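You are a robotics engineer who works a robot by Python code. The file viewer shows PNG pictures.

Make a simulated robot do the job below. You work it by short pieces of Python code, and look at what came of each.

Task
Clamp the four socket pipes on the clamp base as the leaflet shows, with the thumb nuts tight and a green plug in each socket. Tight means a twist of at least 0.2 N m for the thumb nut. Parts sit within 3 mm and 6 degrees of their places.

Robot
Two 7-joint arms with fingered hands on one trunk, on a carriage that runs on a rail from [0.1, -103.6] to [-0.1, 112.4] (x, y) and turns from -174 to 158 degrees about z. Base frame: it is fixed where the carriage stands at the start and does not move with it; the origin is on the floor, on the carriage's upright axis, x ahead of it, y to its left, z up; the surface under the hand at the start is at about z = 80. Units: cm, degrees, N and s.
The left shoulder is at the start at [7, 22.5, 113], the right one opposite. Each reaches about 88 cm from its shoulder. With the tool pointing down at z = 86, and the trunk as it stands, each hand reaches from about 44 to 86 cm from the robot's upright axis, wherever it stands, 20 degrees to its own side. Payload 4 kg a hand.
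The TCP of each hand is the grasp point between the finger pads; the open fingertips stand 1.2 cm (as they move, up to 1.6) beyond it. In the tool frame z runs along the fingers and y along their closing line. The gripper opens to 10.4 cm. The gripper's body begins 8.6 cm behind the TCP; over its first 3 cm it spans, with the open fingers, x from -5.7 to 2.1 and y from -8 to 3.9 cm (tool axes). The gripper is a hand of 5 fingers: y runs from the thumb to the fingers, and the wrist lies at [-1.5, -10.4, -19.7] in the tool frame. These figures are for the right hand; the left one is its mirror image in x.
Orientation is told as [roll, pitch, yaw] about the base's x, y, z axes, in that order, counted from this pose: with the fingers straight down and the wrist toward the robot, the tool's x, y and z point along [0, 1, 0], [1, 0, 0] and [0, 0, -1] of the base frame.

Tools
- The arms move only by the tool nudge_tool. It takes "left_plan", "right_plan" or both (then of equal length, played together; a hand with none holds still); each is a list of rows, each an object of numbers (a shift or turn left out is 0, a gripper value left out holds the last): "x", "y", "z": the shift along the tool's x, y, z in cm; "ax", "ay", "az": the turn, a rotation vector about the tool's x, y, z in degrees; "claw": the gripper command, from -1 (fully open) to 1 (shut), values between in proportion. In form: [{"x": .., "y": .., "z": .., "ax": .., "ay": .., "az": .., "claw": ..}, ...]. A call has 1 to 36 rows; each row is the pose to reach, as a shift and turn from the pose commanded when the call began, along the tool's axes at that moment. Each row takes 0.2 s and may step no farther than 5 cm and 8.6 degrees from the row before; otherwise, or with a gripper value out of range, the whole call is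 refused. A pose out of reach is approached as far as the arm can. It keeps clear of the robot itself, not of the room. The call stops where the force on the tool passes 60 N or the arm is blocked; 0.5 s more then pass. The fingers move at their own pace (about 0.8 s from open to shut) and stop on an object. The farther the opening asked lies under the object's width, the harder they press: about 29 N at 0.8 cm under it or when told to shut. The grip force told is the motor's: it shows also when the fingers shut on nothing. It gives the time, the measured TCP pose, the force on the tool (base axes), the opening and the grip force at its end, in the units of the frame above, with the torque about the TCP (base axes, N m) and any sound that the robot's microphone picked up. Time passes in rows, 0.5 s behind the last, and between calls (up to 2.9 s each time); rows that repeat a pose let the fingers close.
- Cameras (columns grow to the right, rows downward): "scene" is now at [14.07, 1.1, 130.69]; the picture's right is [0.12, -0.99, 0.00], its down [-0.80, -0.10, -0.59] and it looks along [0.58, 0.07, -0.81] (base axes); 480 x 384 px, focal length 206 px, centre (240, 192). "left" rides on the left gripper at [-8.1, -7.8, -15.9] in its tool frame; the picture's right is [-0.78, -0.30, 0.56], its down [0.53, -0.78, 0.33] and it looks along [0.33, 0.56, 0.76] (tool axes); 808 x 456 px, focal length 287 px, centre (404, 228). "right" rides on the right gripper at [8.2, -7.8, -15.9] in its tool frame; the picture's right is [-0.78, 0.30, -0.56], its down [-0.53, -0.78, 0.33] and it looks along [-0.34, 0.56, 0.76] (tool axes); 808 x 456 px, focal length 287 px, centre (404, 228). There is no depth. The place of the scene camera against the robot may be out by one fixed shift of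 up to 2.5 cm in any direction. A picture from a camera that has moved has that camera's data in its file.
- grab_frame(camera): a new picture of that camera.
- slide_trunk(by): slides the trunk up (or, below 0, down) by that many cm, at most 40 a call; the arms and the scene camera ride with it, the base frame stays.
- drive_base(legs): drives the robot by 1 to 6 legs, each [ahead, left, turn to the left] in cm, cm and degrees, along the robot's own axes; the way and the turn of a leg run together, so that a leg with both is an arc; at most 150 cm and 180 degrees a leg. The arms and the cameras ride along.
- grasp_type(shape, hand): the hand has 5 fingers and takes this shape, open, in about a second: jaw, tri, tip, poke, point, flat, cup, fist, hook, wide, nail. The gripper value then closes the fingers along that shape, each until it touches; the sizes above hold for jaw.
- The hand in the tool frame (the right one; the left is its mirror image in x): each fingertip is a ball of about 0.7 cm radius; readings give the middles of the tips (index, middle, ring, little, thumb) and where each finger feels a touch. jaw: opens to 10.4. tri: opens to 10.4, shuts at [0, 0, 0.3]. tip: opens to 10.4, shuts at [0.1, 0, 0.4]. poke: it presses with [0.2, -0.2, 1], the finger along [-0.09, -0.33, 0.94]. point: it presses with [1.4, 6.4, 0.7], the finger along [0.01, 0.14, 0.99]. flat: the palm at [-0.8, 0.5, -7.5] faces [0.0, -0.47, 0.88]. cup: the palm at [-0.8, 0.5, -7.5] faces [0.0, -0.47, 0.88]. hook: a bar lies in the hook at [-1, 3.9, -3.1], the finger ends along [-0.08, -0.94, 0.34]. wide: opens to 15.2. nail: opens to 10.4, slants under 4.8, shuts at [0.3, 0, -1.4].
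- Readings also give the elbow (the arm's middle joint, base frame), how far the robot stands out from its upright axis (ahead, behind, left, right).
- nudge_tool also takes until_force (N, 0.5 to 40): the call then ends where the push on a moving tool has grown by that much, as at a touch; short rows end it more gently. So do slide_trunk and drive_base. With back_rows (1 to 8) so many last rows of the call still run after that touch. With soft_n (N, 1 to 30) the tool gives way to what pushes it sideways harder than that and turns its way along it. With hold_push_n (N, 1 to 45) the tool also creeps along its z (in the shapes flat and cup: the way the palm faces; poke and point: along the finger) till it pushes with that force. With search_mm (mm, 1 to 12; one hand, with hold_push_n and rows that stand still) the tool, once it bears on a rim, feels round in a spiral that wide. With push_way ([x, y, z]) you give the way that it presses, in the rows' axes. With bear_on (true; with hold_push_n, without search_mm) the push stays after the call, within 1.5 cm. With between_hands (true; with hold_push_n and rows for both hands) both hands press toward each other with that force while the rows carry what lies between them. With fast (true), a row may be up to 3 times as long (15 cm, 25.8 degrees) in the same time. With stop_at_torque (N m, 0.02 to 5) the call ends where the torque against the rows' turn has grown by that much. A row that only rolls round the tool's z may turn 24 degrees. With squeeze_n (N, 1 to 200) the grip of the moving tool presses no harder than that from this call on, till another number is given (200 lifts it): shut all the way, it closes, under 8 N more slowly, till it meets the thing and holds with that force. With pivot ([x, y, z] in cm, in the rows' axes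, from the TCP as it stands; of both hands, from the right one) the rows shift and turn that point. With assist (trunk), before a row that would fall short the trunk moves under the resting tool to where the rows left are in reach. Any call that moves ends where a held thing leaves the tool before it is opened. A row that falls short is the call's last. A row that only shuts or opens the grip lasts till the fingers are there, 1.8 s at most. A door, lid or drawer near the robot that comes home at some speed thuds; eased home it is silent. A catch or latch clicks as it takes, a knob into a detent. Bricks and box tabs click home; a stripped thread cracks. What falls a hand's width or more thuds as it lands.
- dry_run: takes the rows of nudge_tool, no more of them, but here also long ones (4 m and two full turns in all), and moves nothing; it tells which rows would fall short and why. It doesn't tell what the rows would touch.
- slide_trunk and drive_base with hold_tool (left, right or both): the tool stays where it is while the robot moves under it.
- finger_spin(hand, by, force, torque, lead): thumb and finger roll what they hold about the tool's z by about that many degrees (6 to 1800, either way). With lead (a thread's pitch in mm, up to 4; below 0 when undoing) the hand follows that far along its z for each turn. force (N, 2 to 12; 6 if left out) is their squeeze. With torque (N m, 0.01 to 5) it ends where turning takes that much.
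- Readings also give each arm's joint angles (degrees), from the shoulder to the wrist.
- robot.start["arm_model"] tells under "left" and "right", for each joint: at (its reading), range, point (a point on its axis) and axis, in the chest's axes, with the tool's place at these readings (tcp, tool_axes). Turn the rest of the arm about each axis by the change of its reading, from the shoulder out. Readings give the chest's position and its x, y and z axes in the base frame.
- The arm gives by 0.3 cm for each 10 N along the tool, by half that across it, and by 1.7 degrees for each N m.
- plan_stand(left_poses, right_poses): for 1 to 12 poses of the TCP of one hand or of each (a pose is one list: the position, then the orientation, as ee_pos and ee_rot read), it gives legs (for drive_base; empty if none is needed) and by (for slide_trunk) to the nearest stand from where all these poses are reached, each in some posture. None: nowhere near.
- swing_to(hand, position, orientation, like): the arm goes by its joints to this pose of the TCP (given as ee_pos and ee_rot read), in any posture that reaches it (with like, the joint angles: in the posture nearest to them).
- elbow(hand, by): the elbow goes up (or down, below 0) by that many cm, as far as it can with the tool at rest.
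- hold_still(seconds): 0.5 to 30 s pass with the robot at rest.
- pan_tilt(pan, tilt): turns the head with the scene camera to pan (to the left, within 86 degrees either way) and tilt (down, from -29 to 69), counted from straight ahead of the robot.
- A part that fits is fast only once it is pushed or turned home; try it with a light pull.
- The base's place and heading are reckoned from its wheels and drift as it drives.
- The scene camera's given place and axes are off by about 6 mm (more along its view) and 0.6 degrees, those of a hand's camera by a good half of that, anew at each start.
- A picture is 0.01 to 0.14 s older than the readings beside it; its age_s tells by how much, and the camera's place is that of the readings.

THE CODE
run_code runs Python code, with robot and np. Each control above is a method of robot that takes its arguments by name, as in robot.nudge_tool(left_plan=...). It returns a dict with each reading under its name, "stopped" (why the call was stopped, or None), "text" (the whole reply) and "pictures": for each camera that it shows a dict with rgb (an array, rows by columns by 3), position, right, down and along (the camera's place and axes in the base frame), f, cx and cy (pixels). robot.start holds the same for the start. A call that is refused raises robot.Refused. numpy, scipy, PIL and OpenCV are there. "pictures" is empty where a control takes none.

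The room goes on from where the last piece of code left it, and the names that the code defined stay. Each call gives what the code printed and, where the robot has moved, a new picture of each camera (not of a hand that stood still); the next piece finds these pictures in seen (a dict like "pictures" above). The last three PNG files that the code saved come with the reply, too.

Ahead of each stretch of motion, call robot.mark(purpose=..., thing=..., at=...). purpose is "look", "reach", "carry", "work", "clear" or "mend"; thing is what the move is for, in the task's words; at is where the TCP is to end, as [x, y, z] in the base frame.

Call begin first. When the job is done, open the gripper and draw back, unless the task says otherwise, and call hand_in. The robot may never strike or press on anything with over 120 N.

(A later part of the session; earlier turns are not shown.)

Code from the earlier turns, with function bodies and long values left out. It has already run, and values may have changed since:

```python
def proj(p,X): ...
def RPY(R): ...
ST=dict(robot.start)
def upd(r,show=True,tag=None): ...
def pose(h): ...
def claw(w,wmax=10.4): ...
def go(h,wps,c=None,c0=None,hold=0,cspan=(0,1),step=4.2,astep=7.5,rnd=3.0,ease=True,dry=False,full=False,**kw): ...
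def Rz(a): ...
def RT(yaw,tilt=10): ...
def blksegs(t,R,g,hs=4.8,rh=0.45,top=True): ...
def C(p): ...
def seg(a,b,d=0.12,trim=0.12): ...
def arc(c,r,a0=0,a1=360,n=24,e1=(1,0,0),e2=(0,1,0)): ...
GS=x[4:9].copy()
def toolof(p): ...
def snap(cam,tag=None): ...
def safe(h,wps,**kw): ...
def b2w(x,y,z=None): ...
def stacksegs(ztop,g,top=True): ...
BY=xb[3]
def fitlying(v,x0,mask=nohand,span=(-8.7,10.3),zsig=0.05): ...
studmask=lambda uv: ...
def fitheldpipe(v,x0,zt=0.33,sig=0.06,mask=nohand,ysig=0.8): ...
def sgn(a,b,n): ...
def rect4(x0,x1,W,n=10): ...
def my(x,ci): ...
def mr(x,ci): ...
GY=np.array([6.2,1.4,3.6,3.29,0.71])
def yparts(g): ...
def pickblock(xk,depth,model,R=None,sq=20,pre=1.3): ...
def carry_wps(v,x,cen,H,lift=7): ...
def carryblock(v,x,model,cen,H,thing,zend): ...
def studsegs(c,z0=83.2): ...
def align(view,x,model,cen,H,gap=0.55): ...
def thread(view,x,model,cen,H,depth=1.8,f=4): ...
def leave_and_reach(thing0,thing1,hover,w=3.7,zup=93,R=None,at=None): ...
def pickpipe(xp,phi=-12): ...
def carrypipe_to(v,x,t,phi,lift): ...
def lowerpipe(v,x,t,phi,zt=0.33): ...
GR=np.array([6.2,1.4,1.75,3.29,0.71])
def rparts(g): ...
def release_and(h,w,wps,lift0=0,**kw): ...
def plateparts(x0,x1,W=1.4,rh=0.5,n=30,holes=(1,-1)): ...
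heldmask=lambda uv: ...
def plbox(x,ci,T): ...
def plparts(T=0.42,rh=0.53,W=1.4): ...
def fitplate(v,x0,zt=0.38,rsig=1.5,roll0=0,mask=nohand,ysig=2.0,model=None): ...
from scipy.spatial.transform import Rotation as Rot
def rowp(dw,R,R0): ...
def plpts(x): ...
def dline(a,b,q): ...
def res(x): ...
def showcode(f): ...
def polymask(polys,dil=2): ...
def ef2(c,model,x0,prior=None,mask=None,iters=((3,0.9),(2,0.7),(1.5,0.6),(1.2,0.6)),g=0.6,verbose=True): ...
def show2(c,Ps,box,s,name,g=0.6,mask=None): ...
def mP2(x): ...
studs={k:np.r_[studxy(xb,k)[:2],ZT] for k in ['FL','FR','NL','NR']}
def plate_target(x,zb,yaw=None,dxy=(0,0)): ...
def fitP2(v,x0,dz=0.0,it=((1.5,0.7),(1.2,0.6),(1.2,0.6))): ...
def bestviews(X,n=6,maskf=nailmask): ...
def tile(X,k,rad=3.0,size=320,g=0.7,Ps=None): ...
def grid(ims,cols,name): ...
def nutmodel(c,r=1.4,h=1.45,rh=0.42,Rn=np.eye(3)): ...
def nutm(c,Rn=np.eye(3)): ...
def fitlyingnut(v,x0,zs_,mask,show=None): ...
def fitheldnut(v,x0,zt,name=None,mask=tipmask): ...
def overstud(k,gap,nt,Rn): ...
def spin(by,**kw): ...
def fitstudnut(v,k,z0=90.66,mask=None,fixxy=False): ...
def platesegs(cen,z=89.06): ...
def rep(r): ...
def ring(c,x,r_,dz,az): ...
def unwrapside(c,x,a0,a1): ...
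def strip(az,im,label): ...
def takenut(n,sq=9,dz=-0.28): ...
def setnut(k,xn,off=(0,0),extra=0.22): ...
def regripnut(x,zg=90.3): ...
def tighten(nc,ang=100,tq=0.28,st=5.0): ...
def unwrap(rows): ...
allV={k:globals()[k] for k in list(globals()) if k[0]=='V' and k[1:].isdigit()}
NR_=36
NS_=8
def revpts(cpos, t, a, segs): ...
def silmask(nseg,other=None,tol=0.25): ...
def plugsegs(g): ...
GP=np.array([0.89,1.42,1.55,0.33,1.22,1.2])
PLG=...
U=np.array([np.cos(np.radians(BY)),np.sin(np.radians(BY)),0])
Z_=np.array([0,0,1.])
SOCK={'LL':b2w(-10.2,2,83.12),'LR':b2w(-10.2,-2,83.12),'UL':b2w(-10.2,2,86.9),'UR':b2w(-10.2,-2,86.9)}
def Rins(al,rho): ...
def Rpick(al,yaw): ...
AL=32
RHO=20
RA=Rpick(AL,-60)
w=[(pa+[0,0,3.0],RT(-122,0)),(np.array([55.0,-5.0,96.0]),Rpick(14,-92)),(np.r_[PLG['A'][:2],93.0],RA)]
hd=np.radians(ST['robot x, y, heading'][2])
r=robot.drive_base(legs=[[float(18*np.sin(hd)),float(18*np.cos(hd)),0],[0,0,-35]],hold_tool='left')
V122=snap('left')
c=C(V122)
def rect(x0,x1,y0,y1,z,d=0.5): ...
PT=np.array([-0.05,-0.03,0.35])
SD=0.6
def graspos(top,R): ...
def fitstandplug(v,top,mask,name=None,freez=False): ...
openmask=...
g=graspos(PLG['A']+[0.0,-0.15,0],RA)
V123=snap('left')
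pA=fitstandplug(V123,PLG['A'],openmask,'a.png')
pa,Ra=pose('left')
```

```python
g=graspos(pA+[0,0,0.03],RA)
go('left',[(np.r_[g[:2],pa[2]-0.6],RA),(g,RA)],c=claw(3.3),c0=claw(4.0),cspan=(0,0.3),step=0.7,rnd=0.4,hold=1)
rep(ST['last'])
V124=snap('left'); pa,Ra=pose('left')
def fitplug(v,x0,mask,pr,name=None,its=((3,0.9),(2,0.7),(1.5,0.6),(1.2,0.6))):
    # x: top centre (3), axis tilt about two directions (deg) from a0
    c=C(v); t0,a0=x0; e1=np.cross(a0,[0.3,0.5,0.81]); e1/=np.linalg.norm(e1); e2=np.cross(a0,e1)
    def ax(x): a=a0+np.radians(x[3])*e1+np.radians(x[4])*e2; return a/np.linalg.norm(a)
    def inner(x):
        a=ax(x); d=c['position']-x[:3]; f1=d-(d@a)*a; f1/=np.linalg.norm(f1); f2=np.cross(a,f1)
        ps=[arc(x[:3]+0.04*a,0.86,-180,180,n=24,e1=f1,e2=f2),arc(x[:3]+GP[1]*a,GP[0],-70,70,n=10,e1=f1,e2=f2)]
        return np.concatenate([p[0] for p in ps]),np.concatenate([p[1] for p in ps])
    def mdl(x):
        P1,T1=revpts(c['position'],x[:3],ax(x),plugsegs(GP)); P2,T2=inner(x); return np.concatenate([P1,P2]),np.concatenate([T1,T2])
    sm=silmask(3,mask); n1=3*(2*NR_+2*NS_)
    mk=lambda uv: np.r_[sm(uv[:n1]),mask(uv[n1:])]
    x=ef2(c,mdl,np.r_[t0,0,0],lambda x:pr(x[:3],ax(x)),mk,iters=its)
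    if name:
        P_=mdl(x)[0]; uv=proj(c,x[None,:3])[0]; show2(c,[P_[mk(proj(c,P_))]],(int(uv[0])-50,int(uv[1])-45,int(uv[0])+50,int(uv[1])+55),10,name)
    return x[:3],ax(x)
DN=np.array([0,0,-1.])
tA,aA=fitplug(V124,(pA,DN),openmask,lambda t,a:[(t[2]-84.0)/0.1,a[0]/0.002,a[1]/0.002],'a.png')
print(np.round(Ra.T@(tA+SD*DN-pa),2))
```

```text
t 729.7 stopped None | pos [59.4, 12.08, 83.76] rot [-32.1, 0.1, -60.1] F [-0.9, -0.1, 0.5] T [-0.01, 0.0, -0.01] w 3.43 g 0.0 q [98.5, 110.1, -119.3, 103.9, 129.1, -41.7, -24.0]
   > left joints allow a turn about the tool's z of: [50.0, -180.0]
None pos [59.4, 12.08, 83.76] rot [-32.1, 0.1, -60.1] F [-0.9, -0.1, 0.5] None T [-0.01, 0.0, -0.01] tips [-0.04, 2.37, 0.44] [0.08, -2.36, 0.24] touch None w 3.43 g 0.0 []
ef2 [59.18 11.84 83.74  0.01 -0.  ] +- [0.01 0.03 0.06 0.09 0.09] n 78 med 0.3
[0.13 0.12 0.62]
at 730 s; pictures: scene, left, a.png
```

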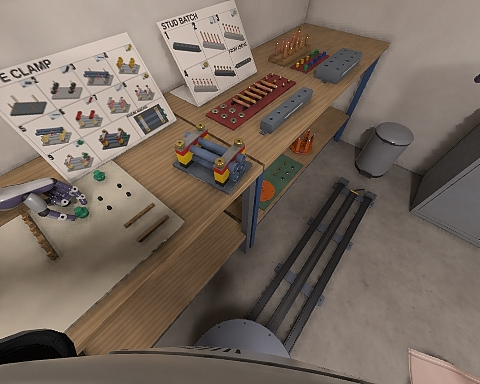

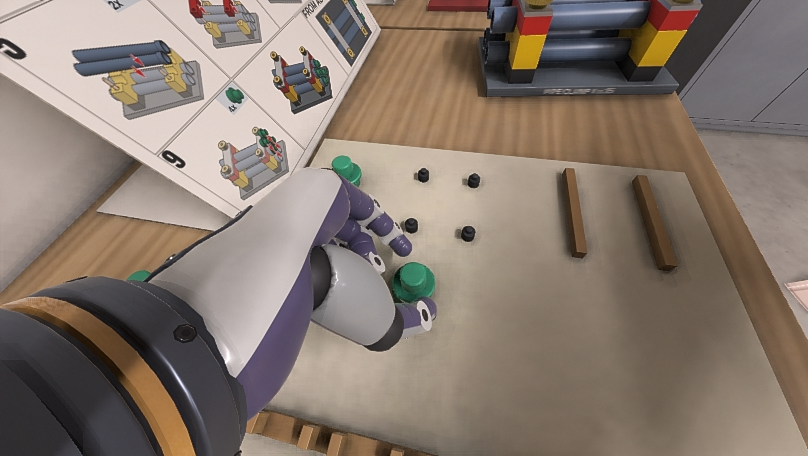

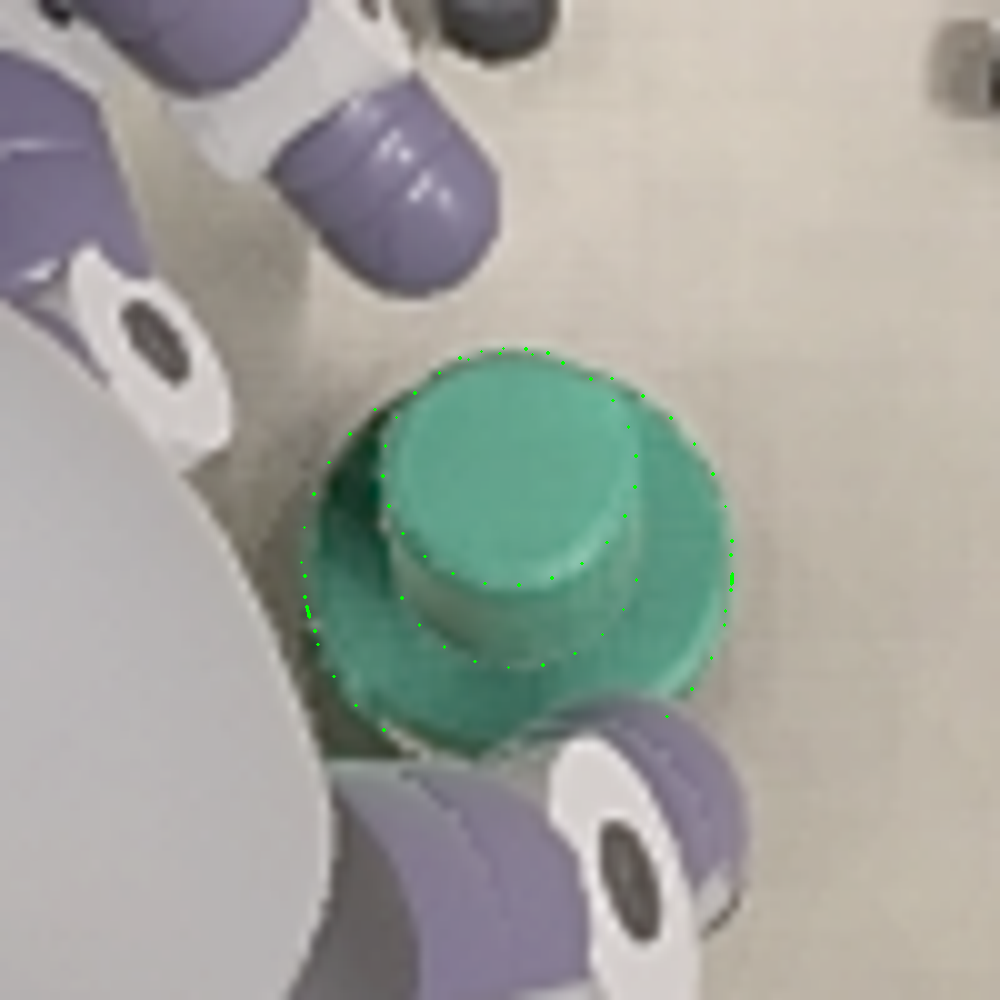

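```python
def rays(top,ks,mask):
    obs=[]
    for k in ks:
        v=allV[k] if isinstance(k,str) else k; c=C(v)
        mdl=lambda x: revpts(c['position'],x[:3],DN,[(s0*x[3],r0*x[3],s1*x[3],r1*x[3]) for s0,r0,s1,r1 in plugsegs(GP)])
        x=ef2(c,mdl,np.r_[top,1.0],lambda x:[(x[2]-top[2])/0.002,(x[3]-1)/0.05],silmask(3,mask),iters=((6,1.3),(4,1.0),(2.5,0.8),(1.5,0.6),(1.2,0.6)),verbose=False)
        P=x[:3]; d=P-c['position']; obs.append((c['position'],d/np.linalg.norm(d))); print('  ',k if isinstance(k,str) else '',np.round(x,3),np.round(obs[-1][1],2))
    A=sum(np.eye(3)-np.outer(d,d) for p,d in obs); b=sum((np.eye(3)-np.outer(d,d))@p for p,d in obs); X=np.linalg.solve(A,b)
    print('top',np.round(X,2),np.round([np.linalg.norm(np.cross(X-p,d)) for p,d in obs],2)); return X
rays(PLG['C'],['V97','V98','V75','V73','V74','V12','V13','V15'],polymask([]))
rays(PLG['A'],['V24','V18','V17','V37','V75','V73','V74'],polymask([]))
rays(PLG['B'],['V43','V42','V38','V18','V17','V75','V73','V74'],polymask([]))
```

```text
V97 [67.694  2.406 83.97   0.987] [ 0.48  0.06 -0.87]
   V98 [67.68   2.416 83.97   0.977] [ 0.53  0.06 -0.85]
   V75 [67.792  2.161 83.97   0.967] [ 0.7   0.58 -0.42]
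   V73 [67.771  2.145 83.97   0.968] [ 0.69  0.56 -0.46]
   V74 [67.617  2.335 83.97   0.969] [ 0.69  0.57 -0.45]
   V12 [67.254  3.073 83.97   0.949] [ 0.39 -0.9  -0.18]
   V13 [67.476  2.212 83.97   0.964] [ 0.39 -0.91 -0.17]
   V15 [67.571  2.124 83.97   0.972] [ 0.67  0.7  -0.25]
top [67.67  2.27 83.94] [0.14 0.15 0.17 0.17 0.09 0.15 0.2  0.04]
   V24 [59.112 11.952 83.97   0.981] [ 0.56 -0.38 -0.73]
   V18 [59.16  11.964 83.97   0.982] [ 0.68 -0.34 -0.65]
   V17 [59.21  11.943 83.97   0.988] [ 0.5  -0.29 -0.82]
   V37 [59.123 12.019 83.97   0.977] [ 0.32 -0.36 -0.88]
   V75 [59.292 11.674 83.97   0.964] [ 0.53  0.74 -0.41]
   V73 [59.314 11.708 83.97   0.966] [ 0.52  0.73 -0.45]
   V74 [59.109 11.867 83.97   0.969] [ 0.52  0.73 -0.44]
top [59.28 11.9  83.86] [0.07 0.01 0.01 0.12 0.14 0.14 0.13]
   V43 [66.478 13.325 83.97   0.984] [ 0.42 -0.34 -0.84]
   V42 [66.629 13.299 83.97   0.99 ] [ 0.37 -0.29 -0.88]
   V38 [66.731 13.26  83.97   0.988] [ 0.67 -0.3  -0.68]
   V18 [66.527 13.339 83.97   0.98 ] [ 0.82 -0.22 -0.53]
   V17 [66.581 13.346 83.97   0.981] [ 0.68 -0.2  -0.7 ]
   V75 [66.673 13.07  83.97   0.964] [ 0.61  0.7  -0.38]
   V73 [66.685 13.108 83.97   0.965] [ 0.6   0.69 -0.41]
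   V74 [66.493 13.274 83.97   0.965] [ 0.6   0.69 -0.4 ]
top [66.68 13.27 83.9 ] [0.15 0.01 0.09 0.03 0.05 0.13 0.12 0.14]
at 730 s; pictures: none, as the robot has not moved
```

```python
GP=GP*0.985; HP=3.08
PLG={'A':np.array([59.28,11.9,83.9]),'B':np.array([66.68,13.27,83.9]),'C':np.array([67.67,2.27,83.9]),'D':np.array([79.25,15.75,83.11])}
def pinchplug(v,top,sq=12):
    pa,Ra=pose('left')
    t,a=fitplug(v,(top,DN),openmask,lambda t,a:[(t[2]-top[2])/0.01,a[0]/0.002,a[1]/0.002])
    d=Ra.T@(t+SD*DN-pa)-PT; print('corr',np.round(d,2))
    row=dict(x=float(d[0]),y=float(d[1]),z=float(d[2]))
    r=robot.nudge_tool(left_plan=[row,dict(row,claw=1.0),dict(row,claw=1.0)],squeeze_n=sq); upd(r,False); rep(r)
    return snap('left'),t
V125,tA=pinchplug(V124,np.r_[pA[:2],83.9])
show2(C(V125),[],(360,225,470,335),9,'a.png')
```

```text
ef2 [59.16 11.91 83.9   0.   -0.01] +- [0.01 0.01 0.01 0.09 0.09] n 78 med 0.21
corr [0.12 0.07 0.13]
None pos [59.47, 12.01, 83.73] rot [-32.1, 0.0, -60.1] F [-0.8, 0.7, 1.2] [-0.51, -0.04, -0.06] T [-0.03, 0.01, 0.0] tips [-0.1, 1.29, 0.43] [0.02, -1.47, 0.28] touch [[-0.07, 0.98, 0.46], None, None, None, [0.1, -1.01, 0.44]] w 1.55 g 11.8 []
at 732 s; pictures: scene, left, a.png
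```

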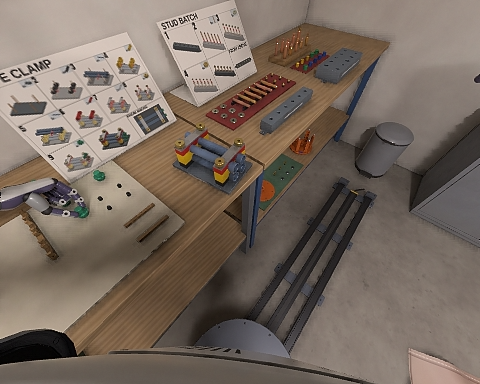

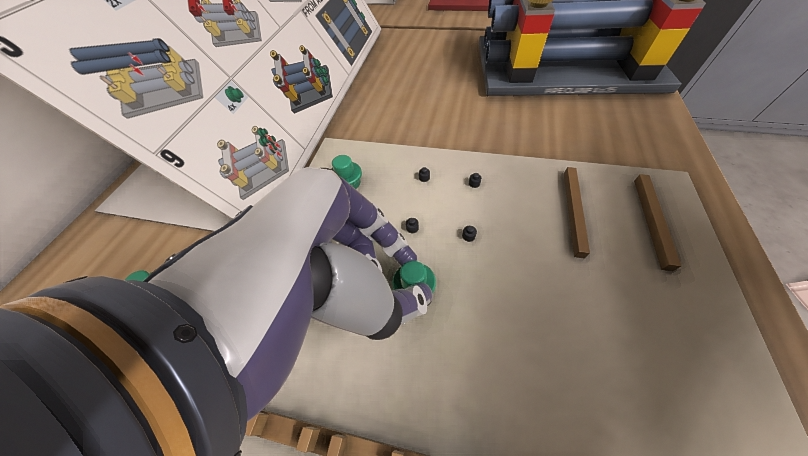

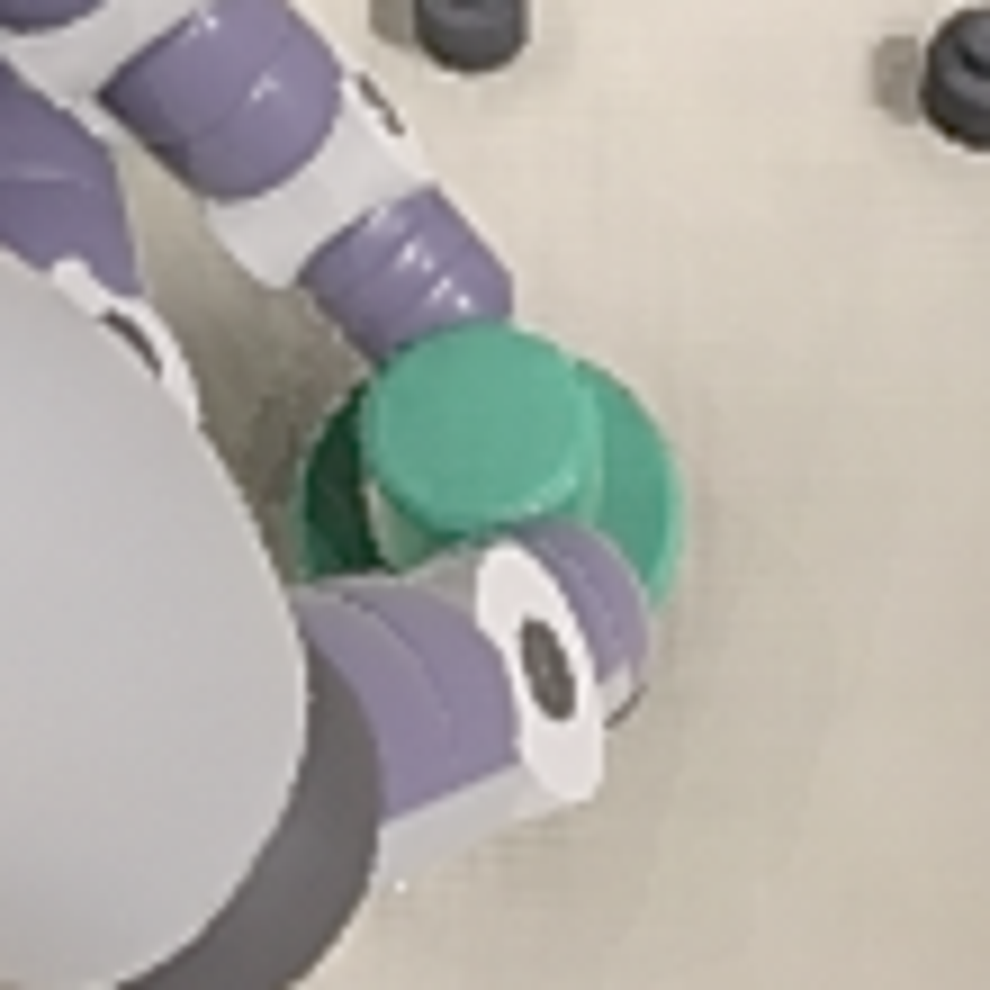

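```python
plugmask=polymask([[(0,298),(150,280),(237,213),(295,168),(337,166),(352,180),(380,205),(408,245),(417,255),(417,260),(409,260.5),(402,265),(393,256),(383,272),(393,290),(405,288),(415,284),(421,282.5),(428,286),(433,294),(431,304),(427,314),(402,323),(395,340),(372,345),(310,322),(290,375),(247,420),(240,456),(0,456)]],1)
def fitheldplug(v,tt,at,name=None,asig=8.0,ssig=0.06):
    p_,R_=toolof(v); t0=p_+R_@tt; a0=R_@at
    t,a=fitplug(v,(t0,a0),plugmask,lambda t,a:[((t-t0)@a0)/ssig,*(np.degrees(a-a0)/asig)],name)
    tt2=R_.T@(t-p_); at2=R_.T@a
    print('  top in tool',np.round(tt2,2),'axis',np.round(at2,3),'alpha',round(np.degrees(np.arctan2(at2[0],at2[2])),1),'beta',round(np.degrees(np.arcsin(at2[1])),1))
    return t,a,tt2,at2
pa,Ra=toolof(V125)
t,a,tt,at=fitheldplug(V125,Ra.T@(tA-pa),Ra.T@DN,'a.png')
at=Ra.T@DN*0.5+at*0.5; at/=np.linalg.norm(at)
SHIFT=np.array([0.27,0.05,0])
SK={k:v+SHIFT for k,v in SOCK.items()}
def inspose(sk,gap,tt,at,rho=RHO,u=None):
    # tool pose with the plug's tip 'gap' before the mouth sk
    u=U if u is None else u
    R=Rins(AL,rho); b=R@at; ax=np.cross(b,u); R=Rot.from_rotvec(ax/max(np.linalg.norm(ax),1e-9)*np.arcsin(np.linalg.norm(ax))).as_matrix()@R
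    return sk-(gap+HP)*u-R@tt,R
def slerp(Ra_,Rb_,f): return Ra_@Rot.from_rotvec(f*Rot.from_matrix(Ra_.T@Rb_).as_rotvec()).as_matrix()
def topath(k,gap=2.2,lift=5.0):
    pa,Ra=pose('left'); pe,Re=inspose(SK[k],gap,tt,at)
    return [(pa+[0,0,lift],Ra),(np.array([min(pa[0]-6,56.0),pa[1]*0.5-3,93.0]),slerp(Ra,Re,0.3)),(np.array([34.0,-12.0,92.0]),slerp(Ra,Re,0.8)),(pe-1.8*U+[0,1.5,1.5],slerp(Ra,Re,0.99)),(pe,Re)]
w=topath('LL')
for p_,R_ in w: print(np.round(p_,1),np.round(RPY(R_)))
go('left',w,step=3.8,astep=8,rnd=3,dry=True,full=True)
```

```text
ef2 [59.2  11.67 83.89  1.65 -1.38] +- [0.02 0.03 0.05 0.8  0.92] n 35 med 0.21
  top in tool [-0.31  0.15 -0.03] axis [0.561 0.014 0.828] alpha 34.1 beta 0.8
[59.3 11.9 88.7] [-32.   0. -60.]
[53.3  3.  93. ] [ -5.   2. -69.]
[ 34. -12.  92.] [ 39.  14. -80.]
[ 28.2 -22.7  84.9] [ 56.  20. -81.]
[ 30.  -24.   83.4] [ 57.  20. -81.]
18 every row is in reach
left fingertips at the last pose, as now bent (base frame): [[30.5, -24.9, 82.5], [26.2, -25.5, 86.7], [26.4, -25.7, 88.5], [26.7, -26.0, 89.7], [30.1, -22.5, 83.5]]
at 732 s; pictures: scene, a.png
```

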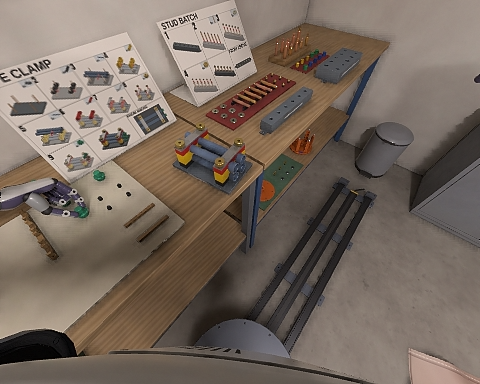

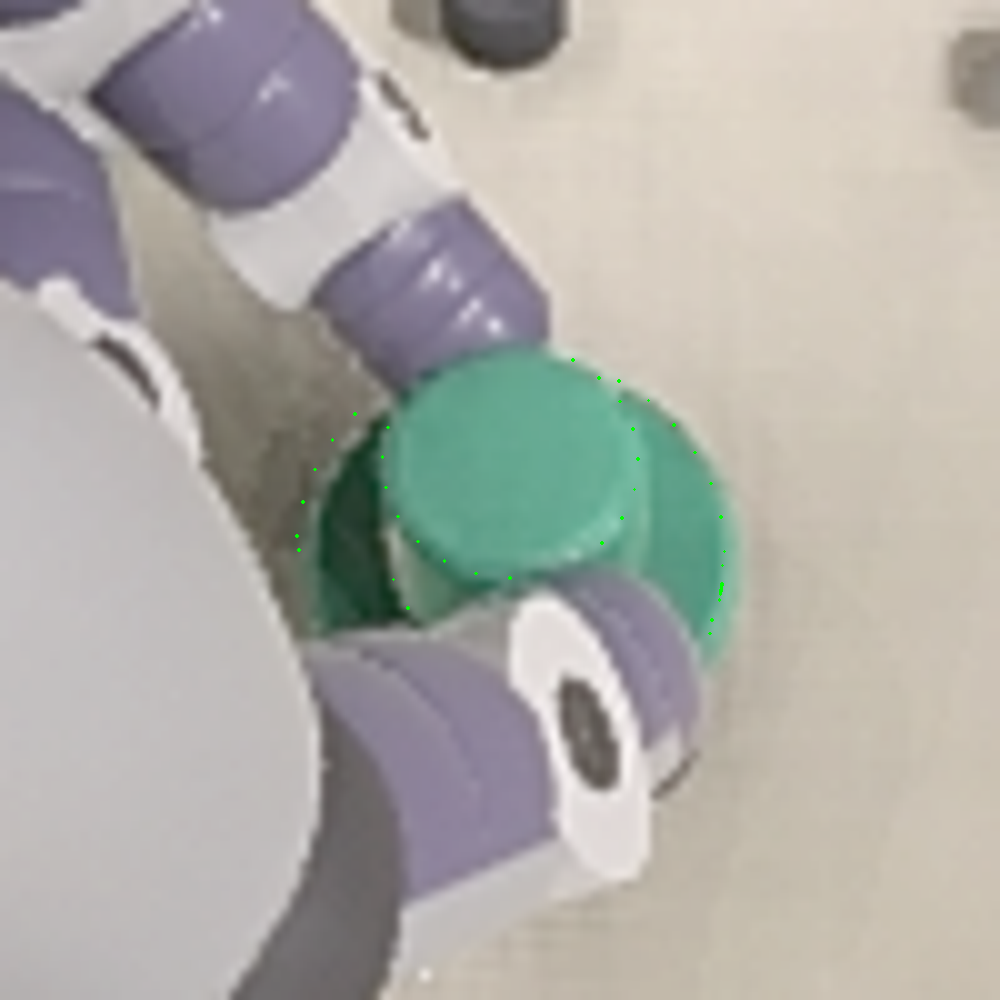

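```python
robot.mark(purpose='carry',thing='green plug',at=[float(a) for a in inspose(SK['LL'],-1.33,tt,at)[0]])
go('left',w,step=3.8,astep=7.5,rnd=3,hold=1)
rep(ST['last'])
V126=snap('left'); S126=snap('scene')
t,a,tt2,at2=fitheldplug(V126,tt,at,'b.png')
def sockrims(SK,u=None):
    u=U if u is None else u; n=np.cross(Z_,u)
    return np.concatenate([arc(SK[k],r_,n=36,e1=n,e2=Z_)[0] for k in SK for r_ in (1.55,1.27)])
show2(C(V126),[sockrims(SK)],(340,160,520,340),7,'a.png',mask=plugmask)
```

```text
t 736.0 stopped None | pos [30.1, -24.04, 83.07] rot [57.2, 20.3, -81.0] F [-0.2, 0.9, 0.6] T [-0.01, -0.01, -0.03] w 1.5 g 12.0 q [89.0, -1.6, -115.1, 93.3, 49.5, -101.8, 47.3]
   > left_touch: [[-0.15, 0.95, 0.23], -, -, -, [-0.02, -0.95, 0.28]]
   > left joints allow a turn about the tool's z of: [120.0, -50.0]
None pos [30.1, -24.04, 83.07] rot [57.2, 20.3, -81.0] F [-0.2, 0.9, 0.6] None T [-0.01, -0.01, -0.03] tips [-0.1, 1.29, 0.43] [0.02, -1.47, 0.28] touch [[-0.15, 0.95, 0.23], None, None, None, [-0.02, -0.95, 0.28]] w 1.5 g 12.0 []
ef2 [ 30.06 -24.12  82.95  -5.7   -0.01] +- [0.07 0.02 0.02 0.62 0.72] n 51 med 0.23
  top in tool [-0.26  0.31  0.06] axis [ 0.481 -0.057  0.875] alpha 28.8 beta -3.3
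at 736 s; pictures: scene, left, b.png, a.png
```

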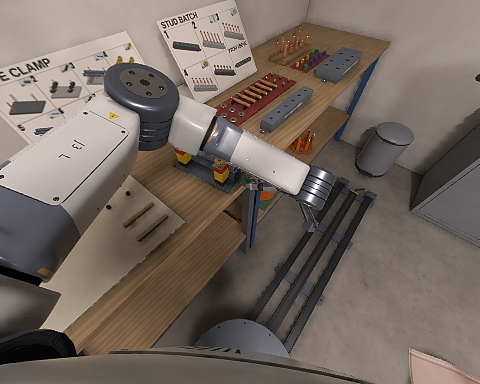

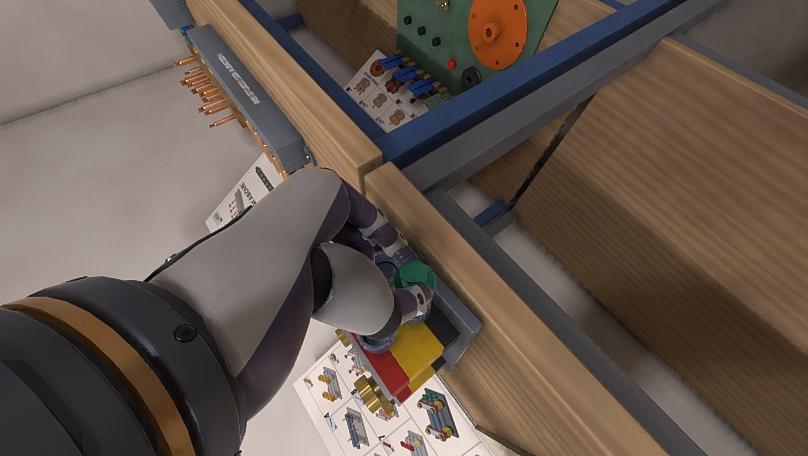

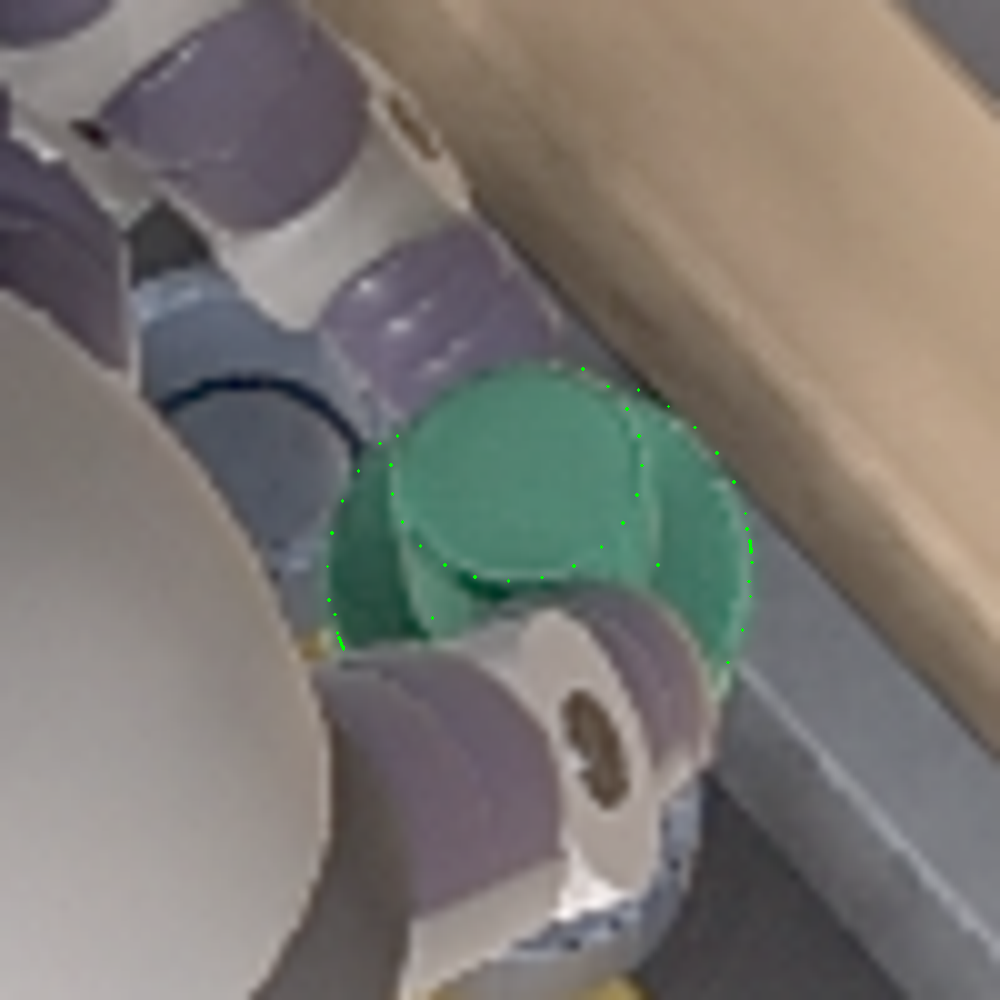

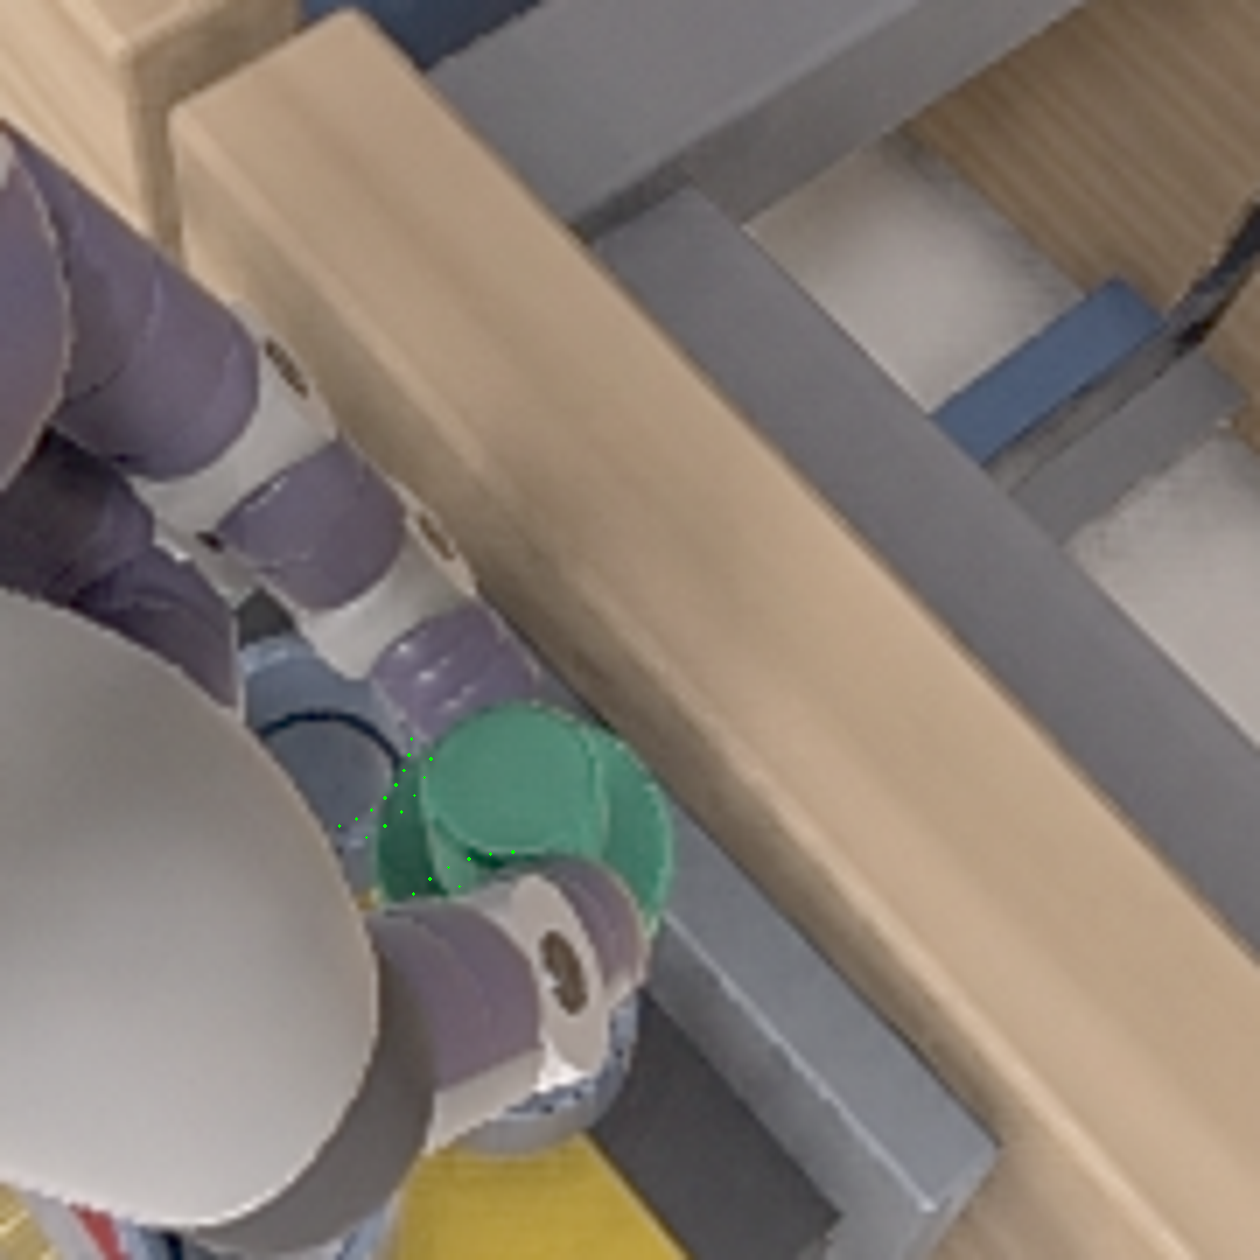

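```python
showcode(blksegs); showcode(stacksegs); print(GS,GY,GR)
def B2W(P,x):
    # clamp frame -> world; x = dx,dy,dz,dyaw about the near end
    P=np.asarray(P,float); R=Rz(BY+x[3]); o=np.r_[b2w(-10,0,0)[:2],0]+np.r_[x[0],x[1],x[2]]
    return (P-[-10,0,0])@R.T+o
def clampedges():
    E=[]
    hw=1.5;hl=6.2
    E+=[seg([-11,-7,81.28],[-11,7,81.28],0.2),seg([-11,7,81.28],[-4,7,81.28],0.25),seg([-11,-7,80.03],[-11,7,80.03],0.2),seg([-11,7,80.03],[-11,7,81.28],0.15)]
    for z in (81.28,83.05,86.8,88.65):
        E+=[seg([-7-hw,3.7,z],[-7-hw,hl,z],0.15),seg([-7-hw,hl,z],[-7+hw,hl,z],0.2)]
    E+=[seg([-7-hw,hl,81.28],[-7-hw,hl,88.65],0.15),seg([-7+hw,hl,81.28],[-7+hw,hl,88.65],0.15)]
    return np.concatenate([e[0] for e in E]),np.concatenate([e[1] for e in E])
CE=clampedges(); xc=np.r_[SHIFT,0]
c=C(V126)
show2(c,[B2W(CE[0],xc),sockrims(SK),np.concatenate([arc(np.r_[studs['NL'][:2],z]+SHIFT,1.3)[0] for z in (90.66,89.66)])],(325,240,495,430),7.5,'a.png')
```

```text
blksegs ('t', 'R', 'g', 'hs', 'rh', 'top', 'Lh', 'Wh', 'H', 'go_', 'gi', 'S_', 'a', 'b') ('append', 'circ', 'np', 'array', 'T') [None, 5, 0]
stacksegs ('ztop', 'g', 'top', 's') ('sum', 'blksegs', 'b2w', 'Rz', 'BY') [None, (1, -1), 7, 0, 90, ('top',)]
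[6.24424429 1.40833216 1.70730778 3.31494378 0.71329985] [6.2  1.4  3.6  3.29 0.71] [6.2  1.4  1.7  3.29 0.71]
at 736 s; pictures: a.png
```

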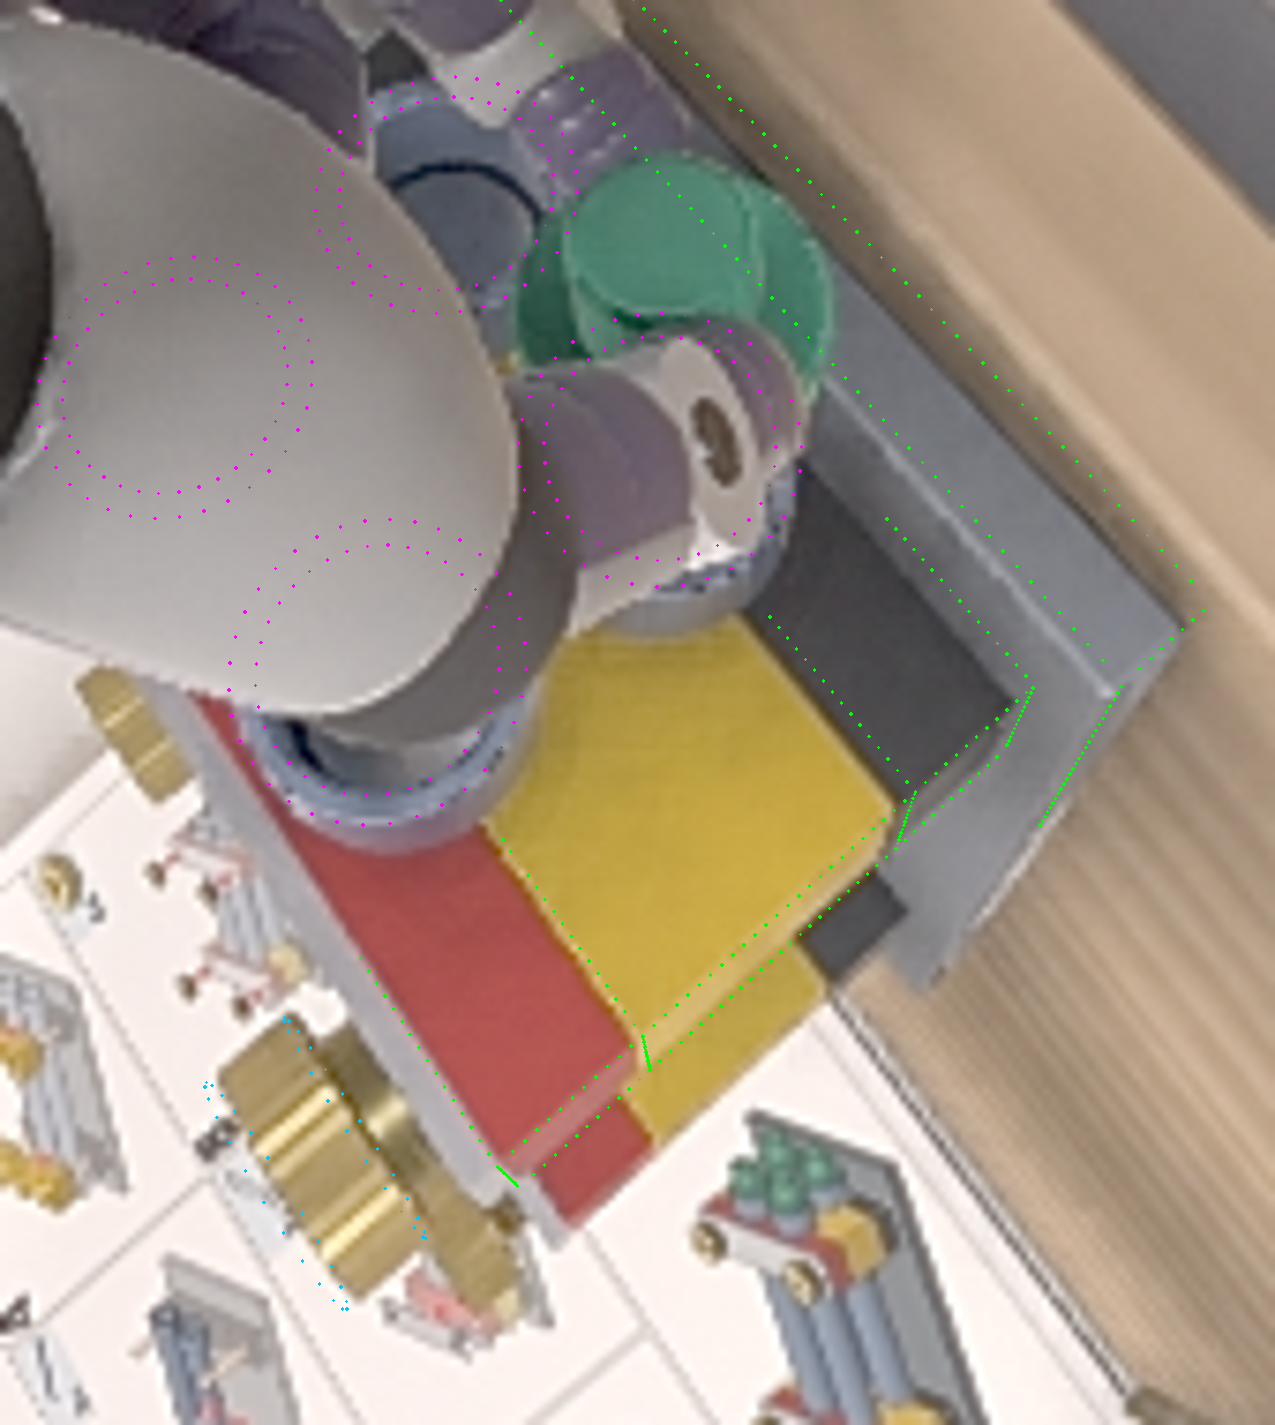

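```python
def clampedges():
    E=[]
    hw=1.4;hl=6.2
    E+=[seg([-11,-7,81.28],[-11,7,81.28],0.2),seg([-11,-7,80.03],[-11,7,80.03],0.2),seg([-11,7,80.03],[-11,7,81.28],0.15),seg([-11,7,80.03],[-6,7,80.03],0.4)]
    E+=[seg([-7-hw,3.8,z],[-7-hw,hl,z],0.12) for z in (81.28,83.18,86.8)]
    E+=[seg([-7-hw,-6.2,88.65],[-7-hw,hl,88.65],0.25),seg([-7-hw,-6.2,89.06],[-7-hw,3.4,89.06],0.25)]
    E+=[seg([-7-hw,hl,83.2],[-7-hw,hl,88.65],0.15)]
    E+=[seg([7-hw,hl,83.2],[7-hw,hl,88.65],0.25)]
    return np.concatenate([e[0] for e in E]),np.concatenate([e[1] for e in E])
CE=clampedges()
def mclamp(x): return B2W(CE[0],x),CE[1]@Rz(BY+x[3]).T
heldmask2=polymask([[(0,298),(150,280),(237,213),(295,168),(337,166),(352,180),(380,205),(408,245),(418,255),(420,261),(432,266),(437,282),(434,296),(431,304),(427,314),(402,323),(395,340),(372,345),(310,322),(290,375),(247,420),(240,456),(0,456)]],2)
xc=ef2(c,mclamp,np.r_[0.7,0.1,0,0],lambda x:[x[3]/0.5],heldmask2,iters=((3,0.9),(2,0.7),(1.5,0.6),(1.2,0.6)))
def socks(xc,xm=-10.2): return {k:B2W([xm,y_,z_],xc) for k,(y_,z_) in {'LL':(2,83.12),'LR':(-2,83.12),'UL':(2,86.9),'UR':(-2,86.9)}.items()}
show2(c,[mclamp(xc)[0],sockrims(socks(xc)),np.concatenate([B2W(arc([-7,y_,z],1.3)[0],xc) for z in (90.66,89.66) for y_ in (4.8,-4.8)])],(325,240,495,430),7.5,'a.png')
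print(c['position'],V126['position'])
```

```text
ef2 [ 1.15  0.34 -0.   -1.11] +- [0.03 0.01 0.01 0.05] n 198 med 0.28
[ 11.54020634 -19.8975303   88.03258296] [ 11.5  -20.01  87.66]
at 736 s; pictures: a.png
```

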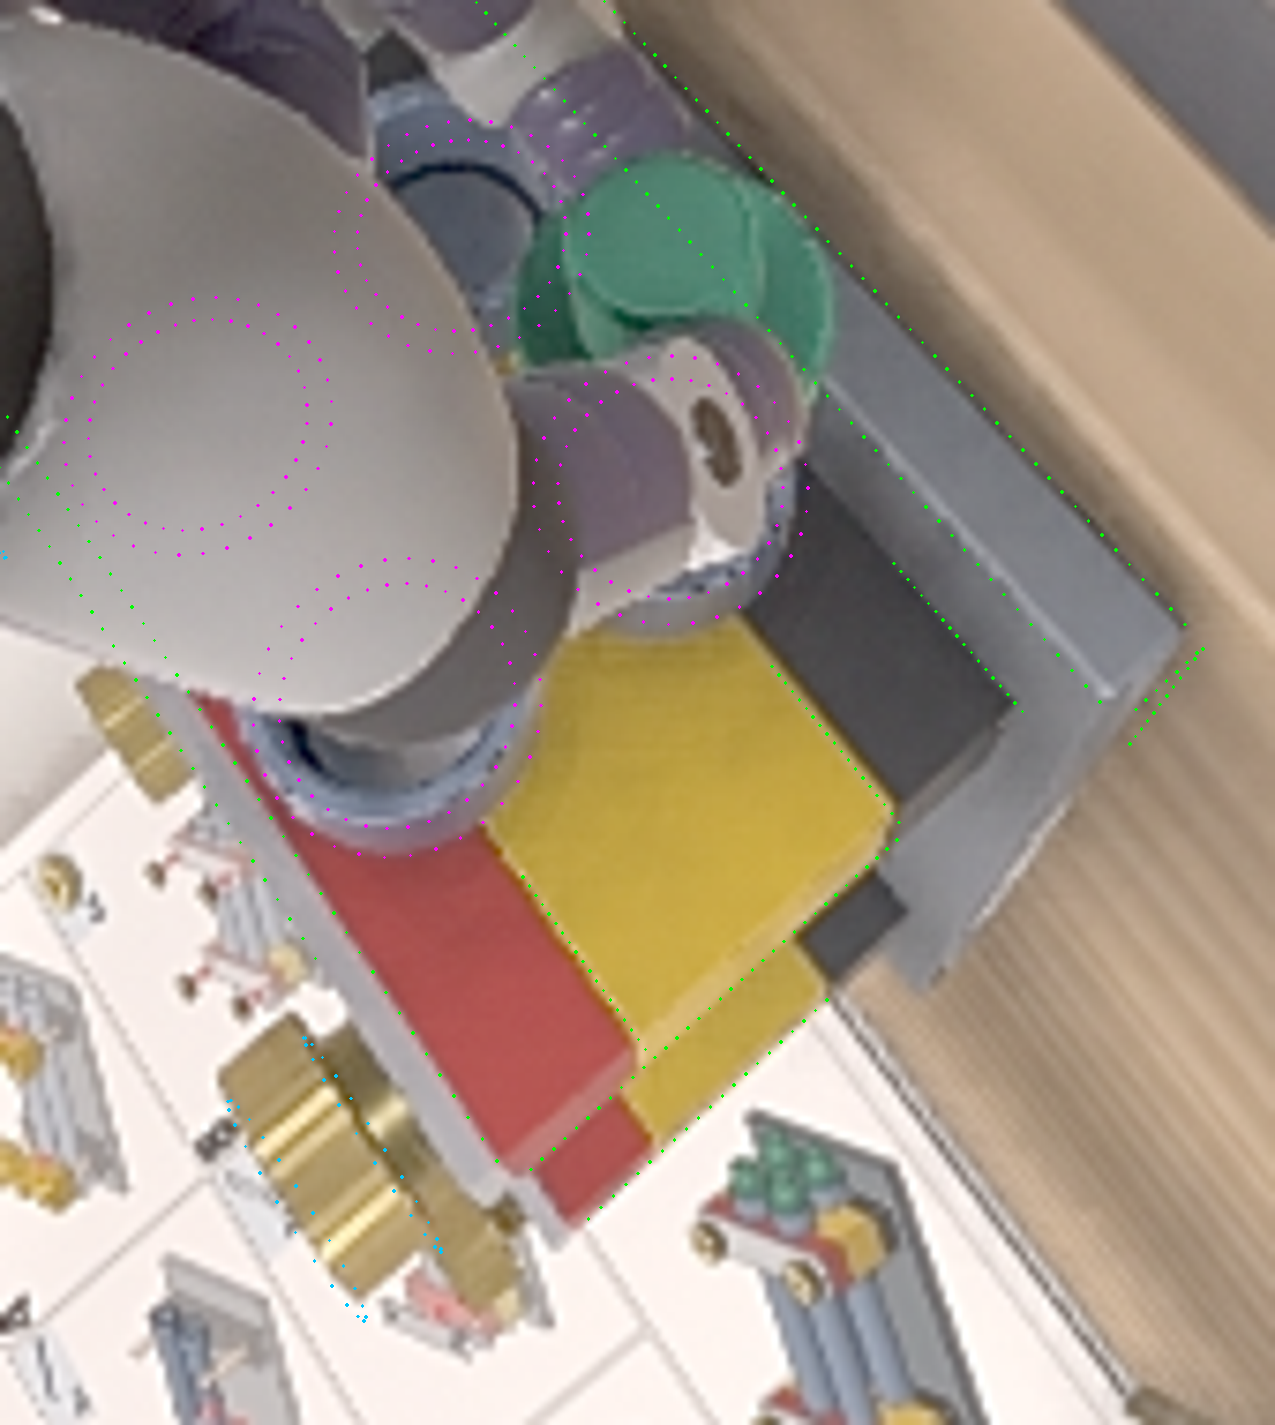

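```python
def clampedges():
    E=[]
    hw=1.4;hl=6.2
    E+=[seg([-11,-7,80.03],[-11,7,80.03],0.25),seg([-11,7,80.03],[-6,7,80.03],0.5)]
    E+=[seg([-7-hw,3.8,z],[-7-hw,hl,z],0.12) for z in (81.28,83.18,86.8)]
    E+=[seg([-7-hw,-6.2,88.65],[-7-hw,hl,88.65],0.25),seg([-7-hw,-6.2,89.06],[-7-hw,3.4,89.06],0.25)]
    E+=[seg([-7-hw,hl,83.2],[-7-hw,hl,88.65],0.15),seg([-7+hw,hl,83.2],[-7+hw,hl,88.65],0.15)]
    E+=[seg([7-hw,hl,83.2],[7-hw,hl,88.65],0.25)]
    E+=[arc([-8.65,2,z],1.55,-50,50,n=12,e1=(0,1,0),e2=(0,0,1)) for z in (83.12,86.9)]
    return np.concatenate([e[0] for e in E]),np.concatenate([e[1] for e in E])
CE=clampedges()
xc=ef2(c,mclamp,np.r_[1.0,0.0,0,-0.3],lambda x:[x[3]/0.5],heldmask2,iters=((1.8,0.7),(1.5,0.6),(1.2,0.6),(1.2,0.6)))
show2(c,[mclamp(xc)[0],sockrims(socks(xc)),np.concatenate([B2W(arc([-7,y_,z],1.3)[0],xc) for z in (90.66,89.66) for y_ in (4.8,-4.8)])],(325,240,495,430),7.5,'a.png')
cs=C(S126); pa,Ra=toolof(V126)
show2(cs,[mclamp(xc)[0],revpts(cs['position'],pa+Ra@tt,Ra@at,plugsegs(GP))[0][::3]],(190,150,290,220),12,'b.png')
```

```text
ef2 [ 1.1   0.06  0.01 -0.09] +- [0.04 0.01 0.01 0.05] n 192 med 0.29
at 736 s; pictures: a.png, b.png
```

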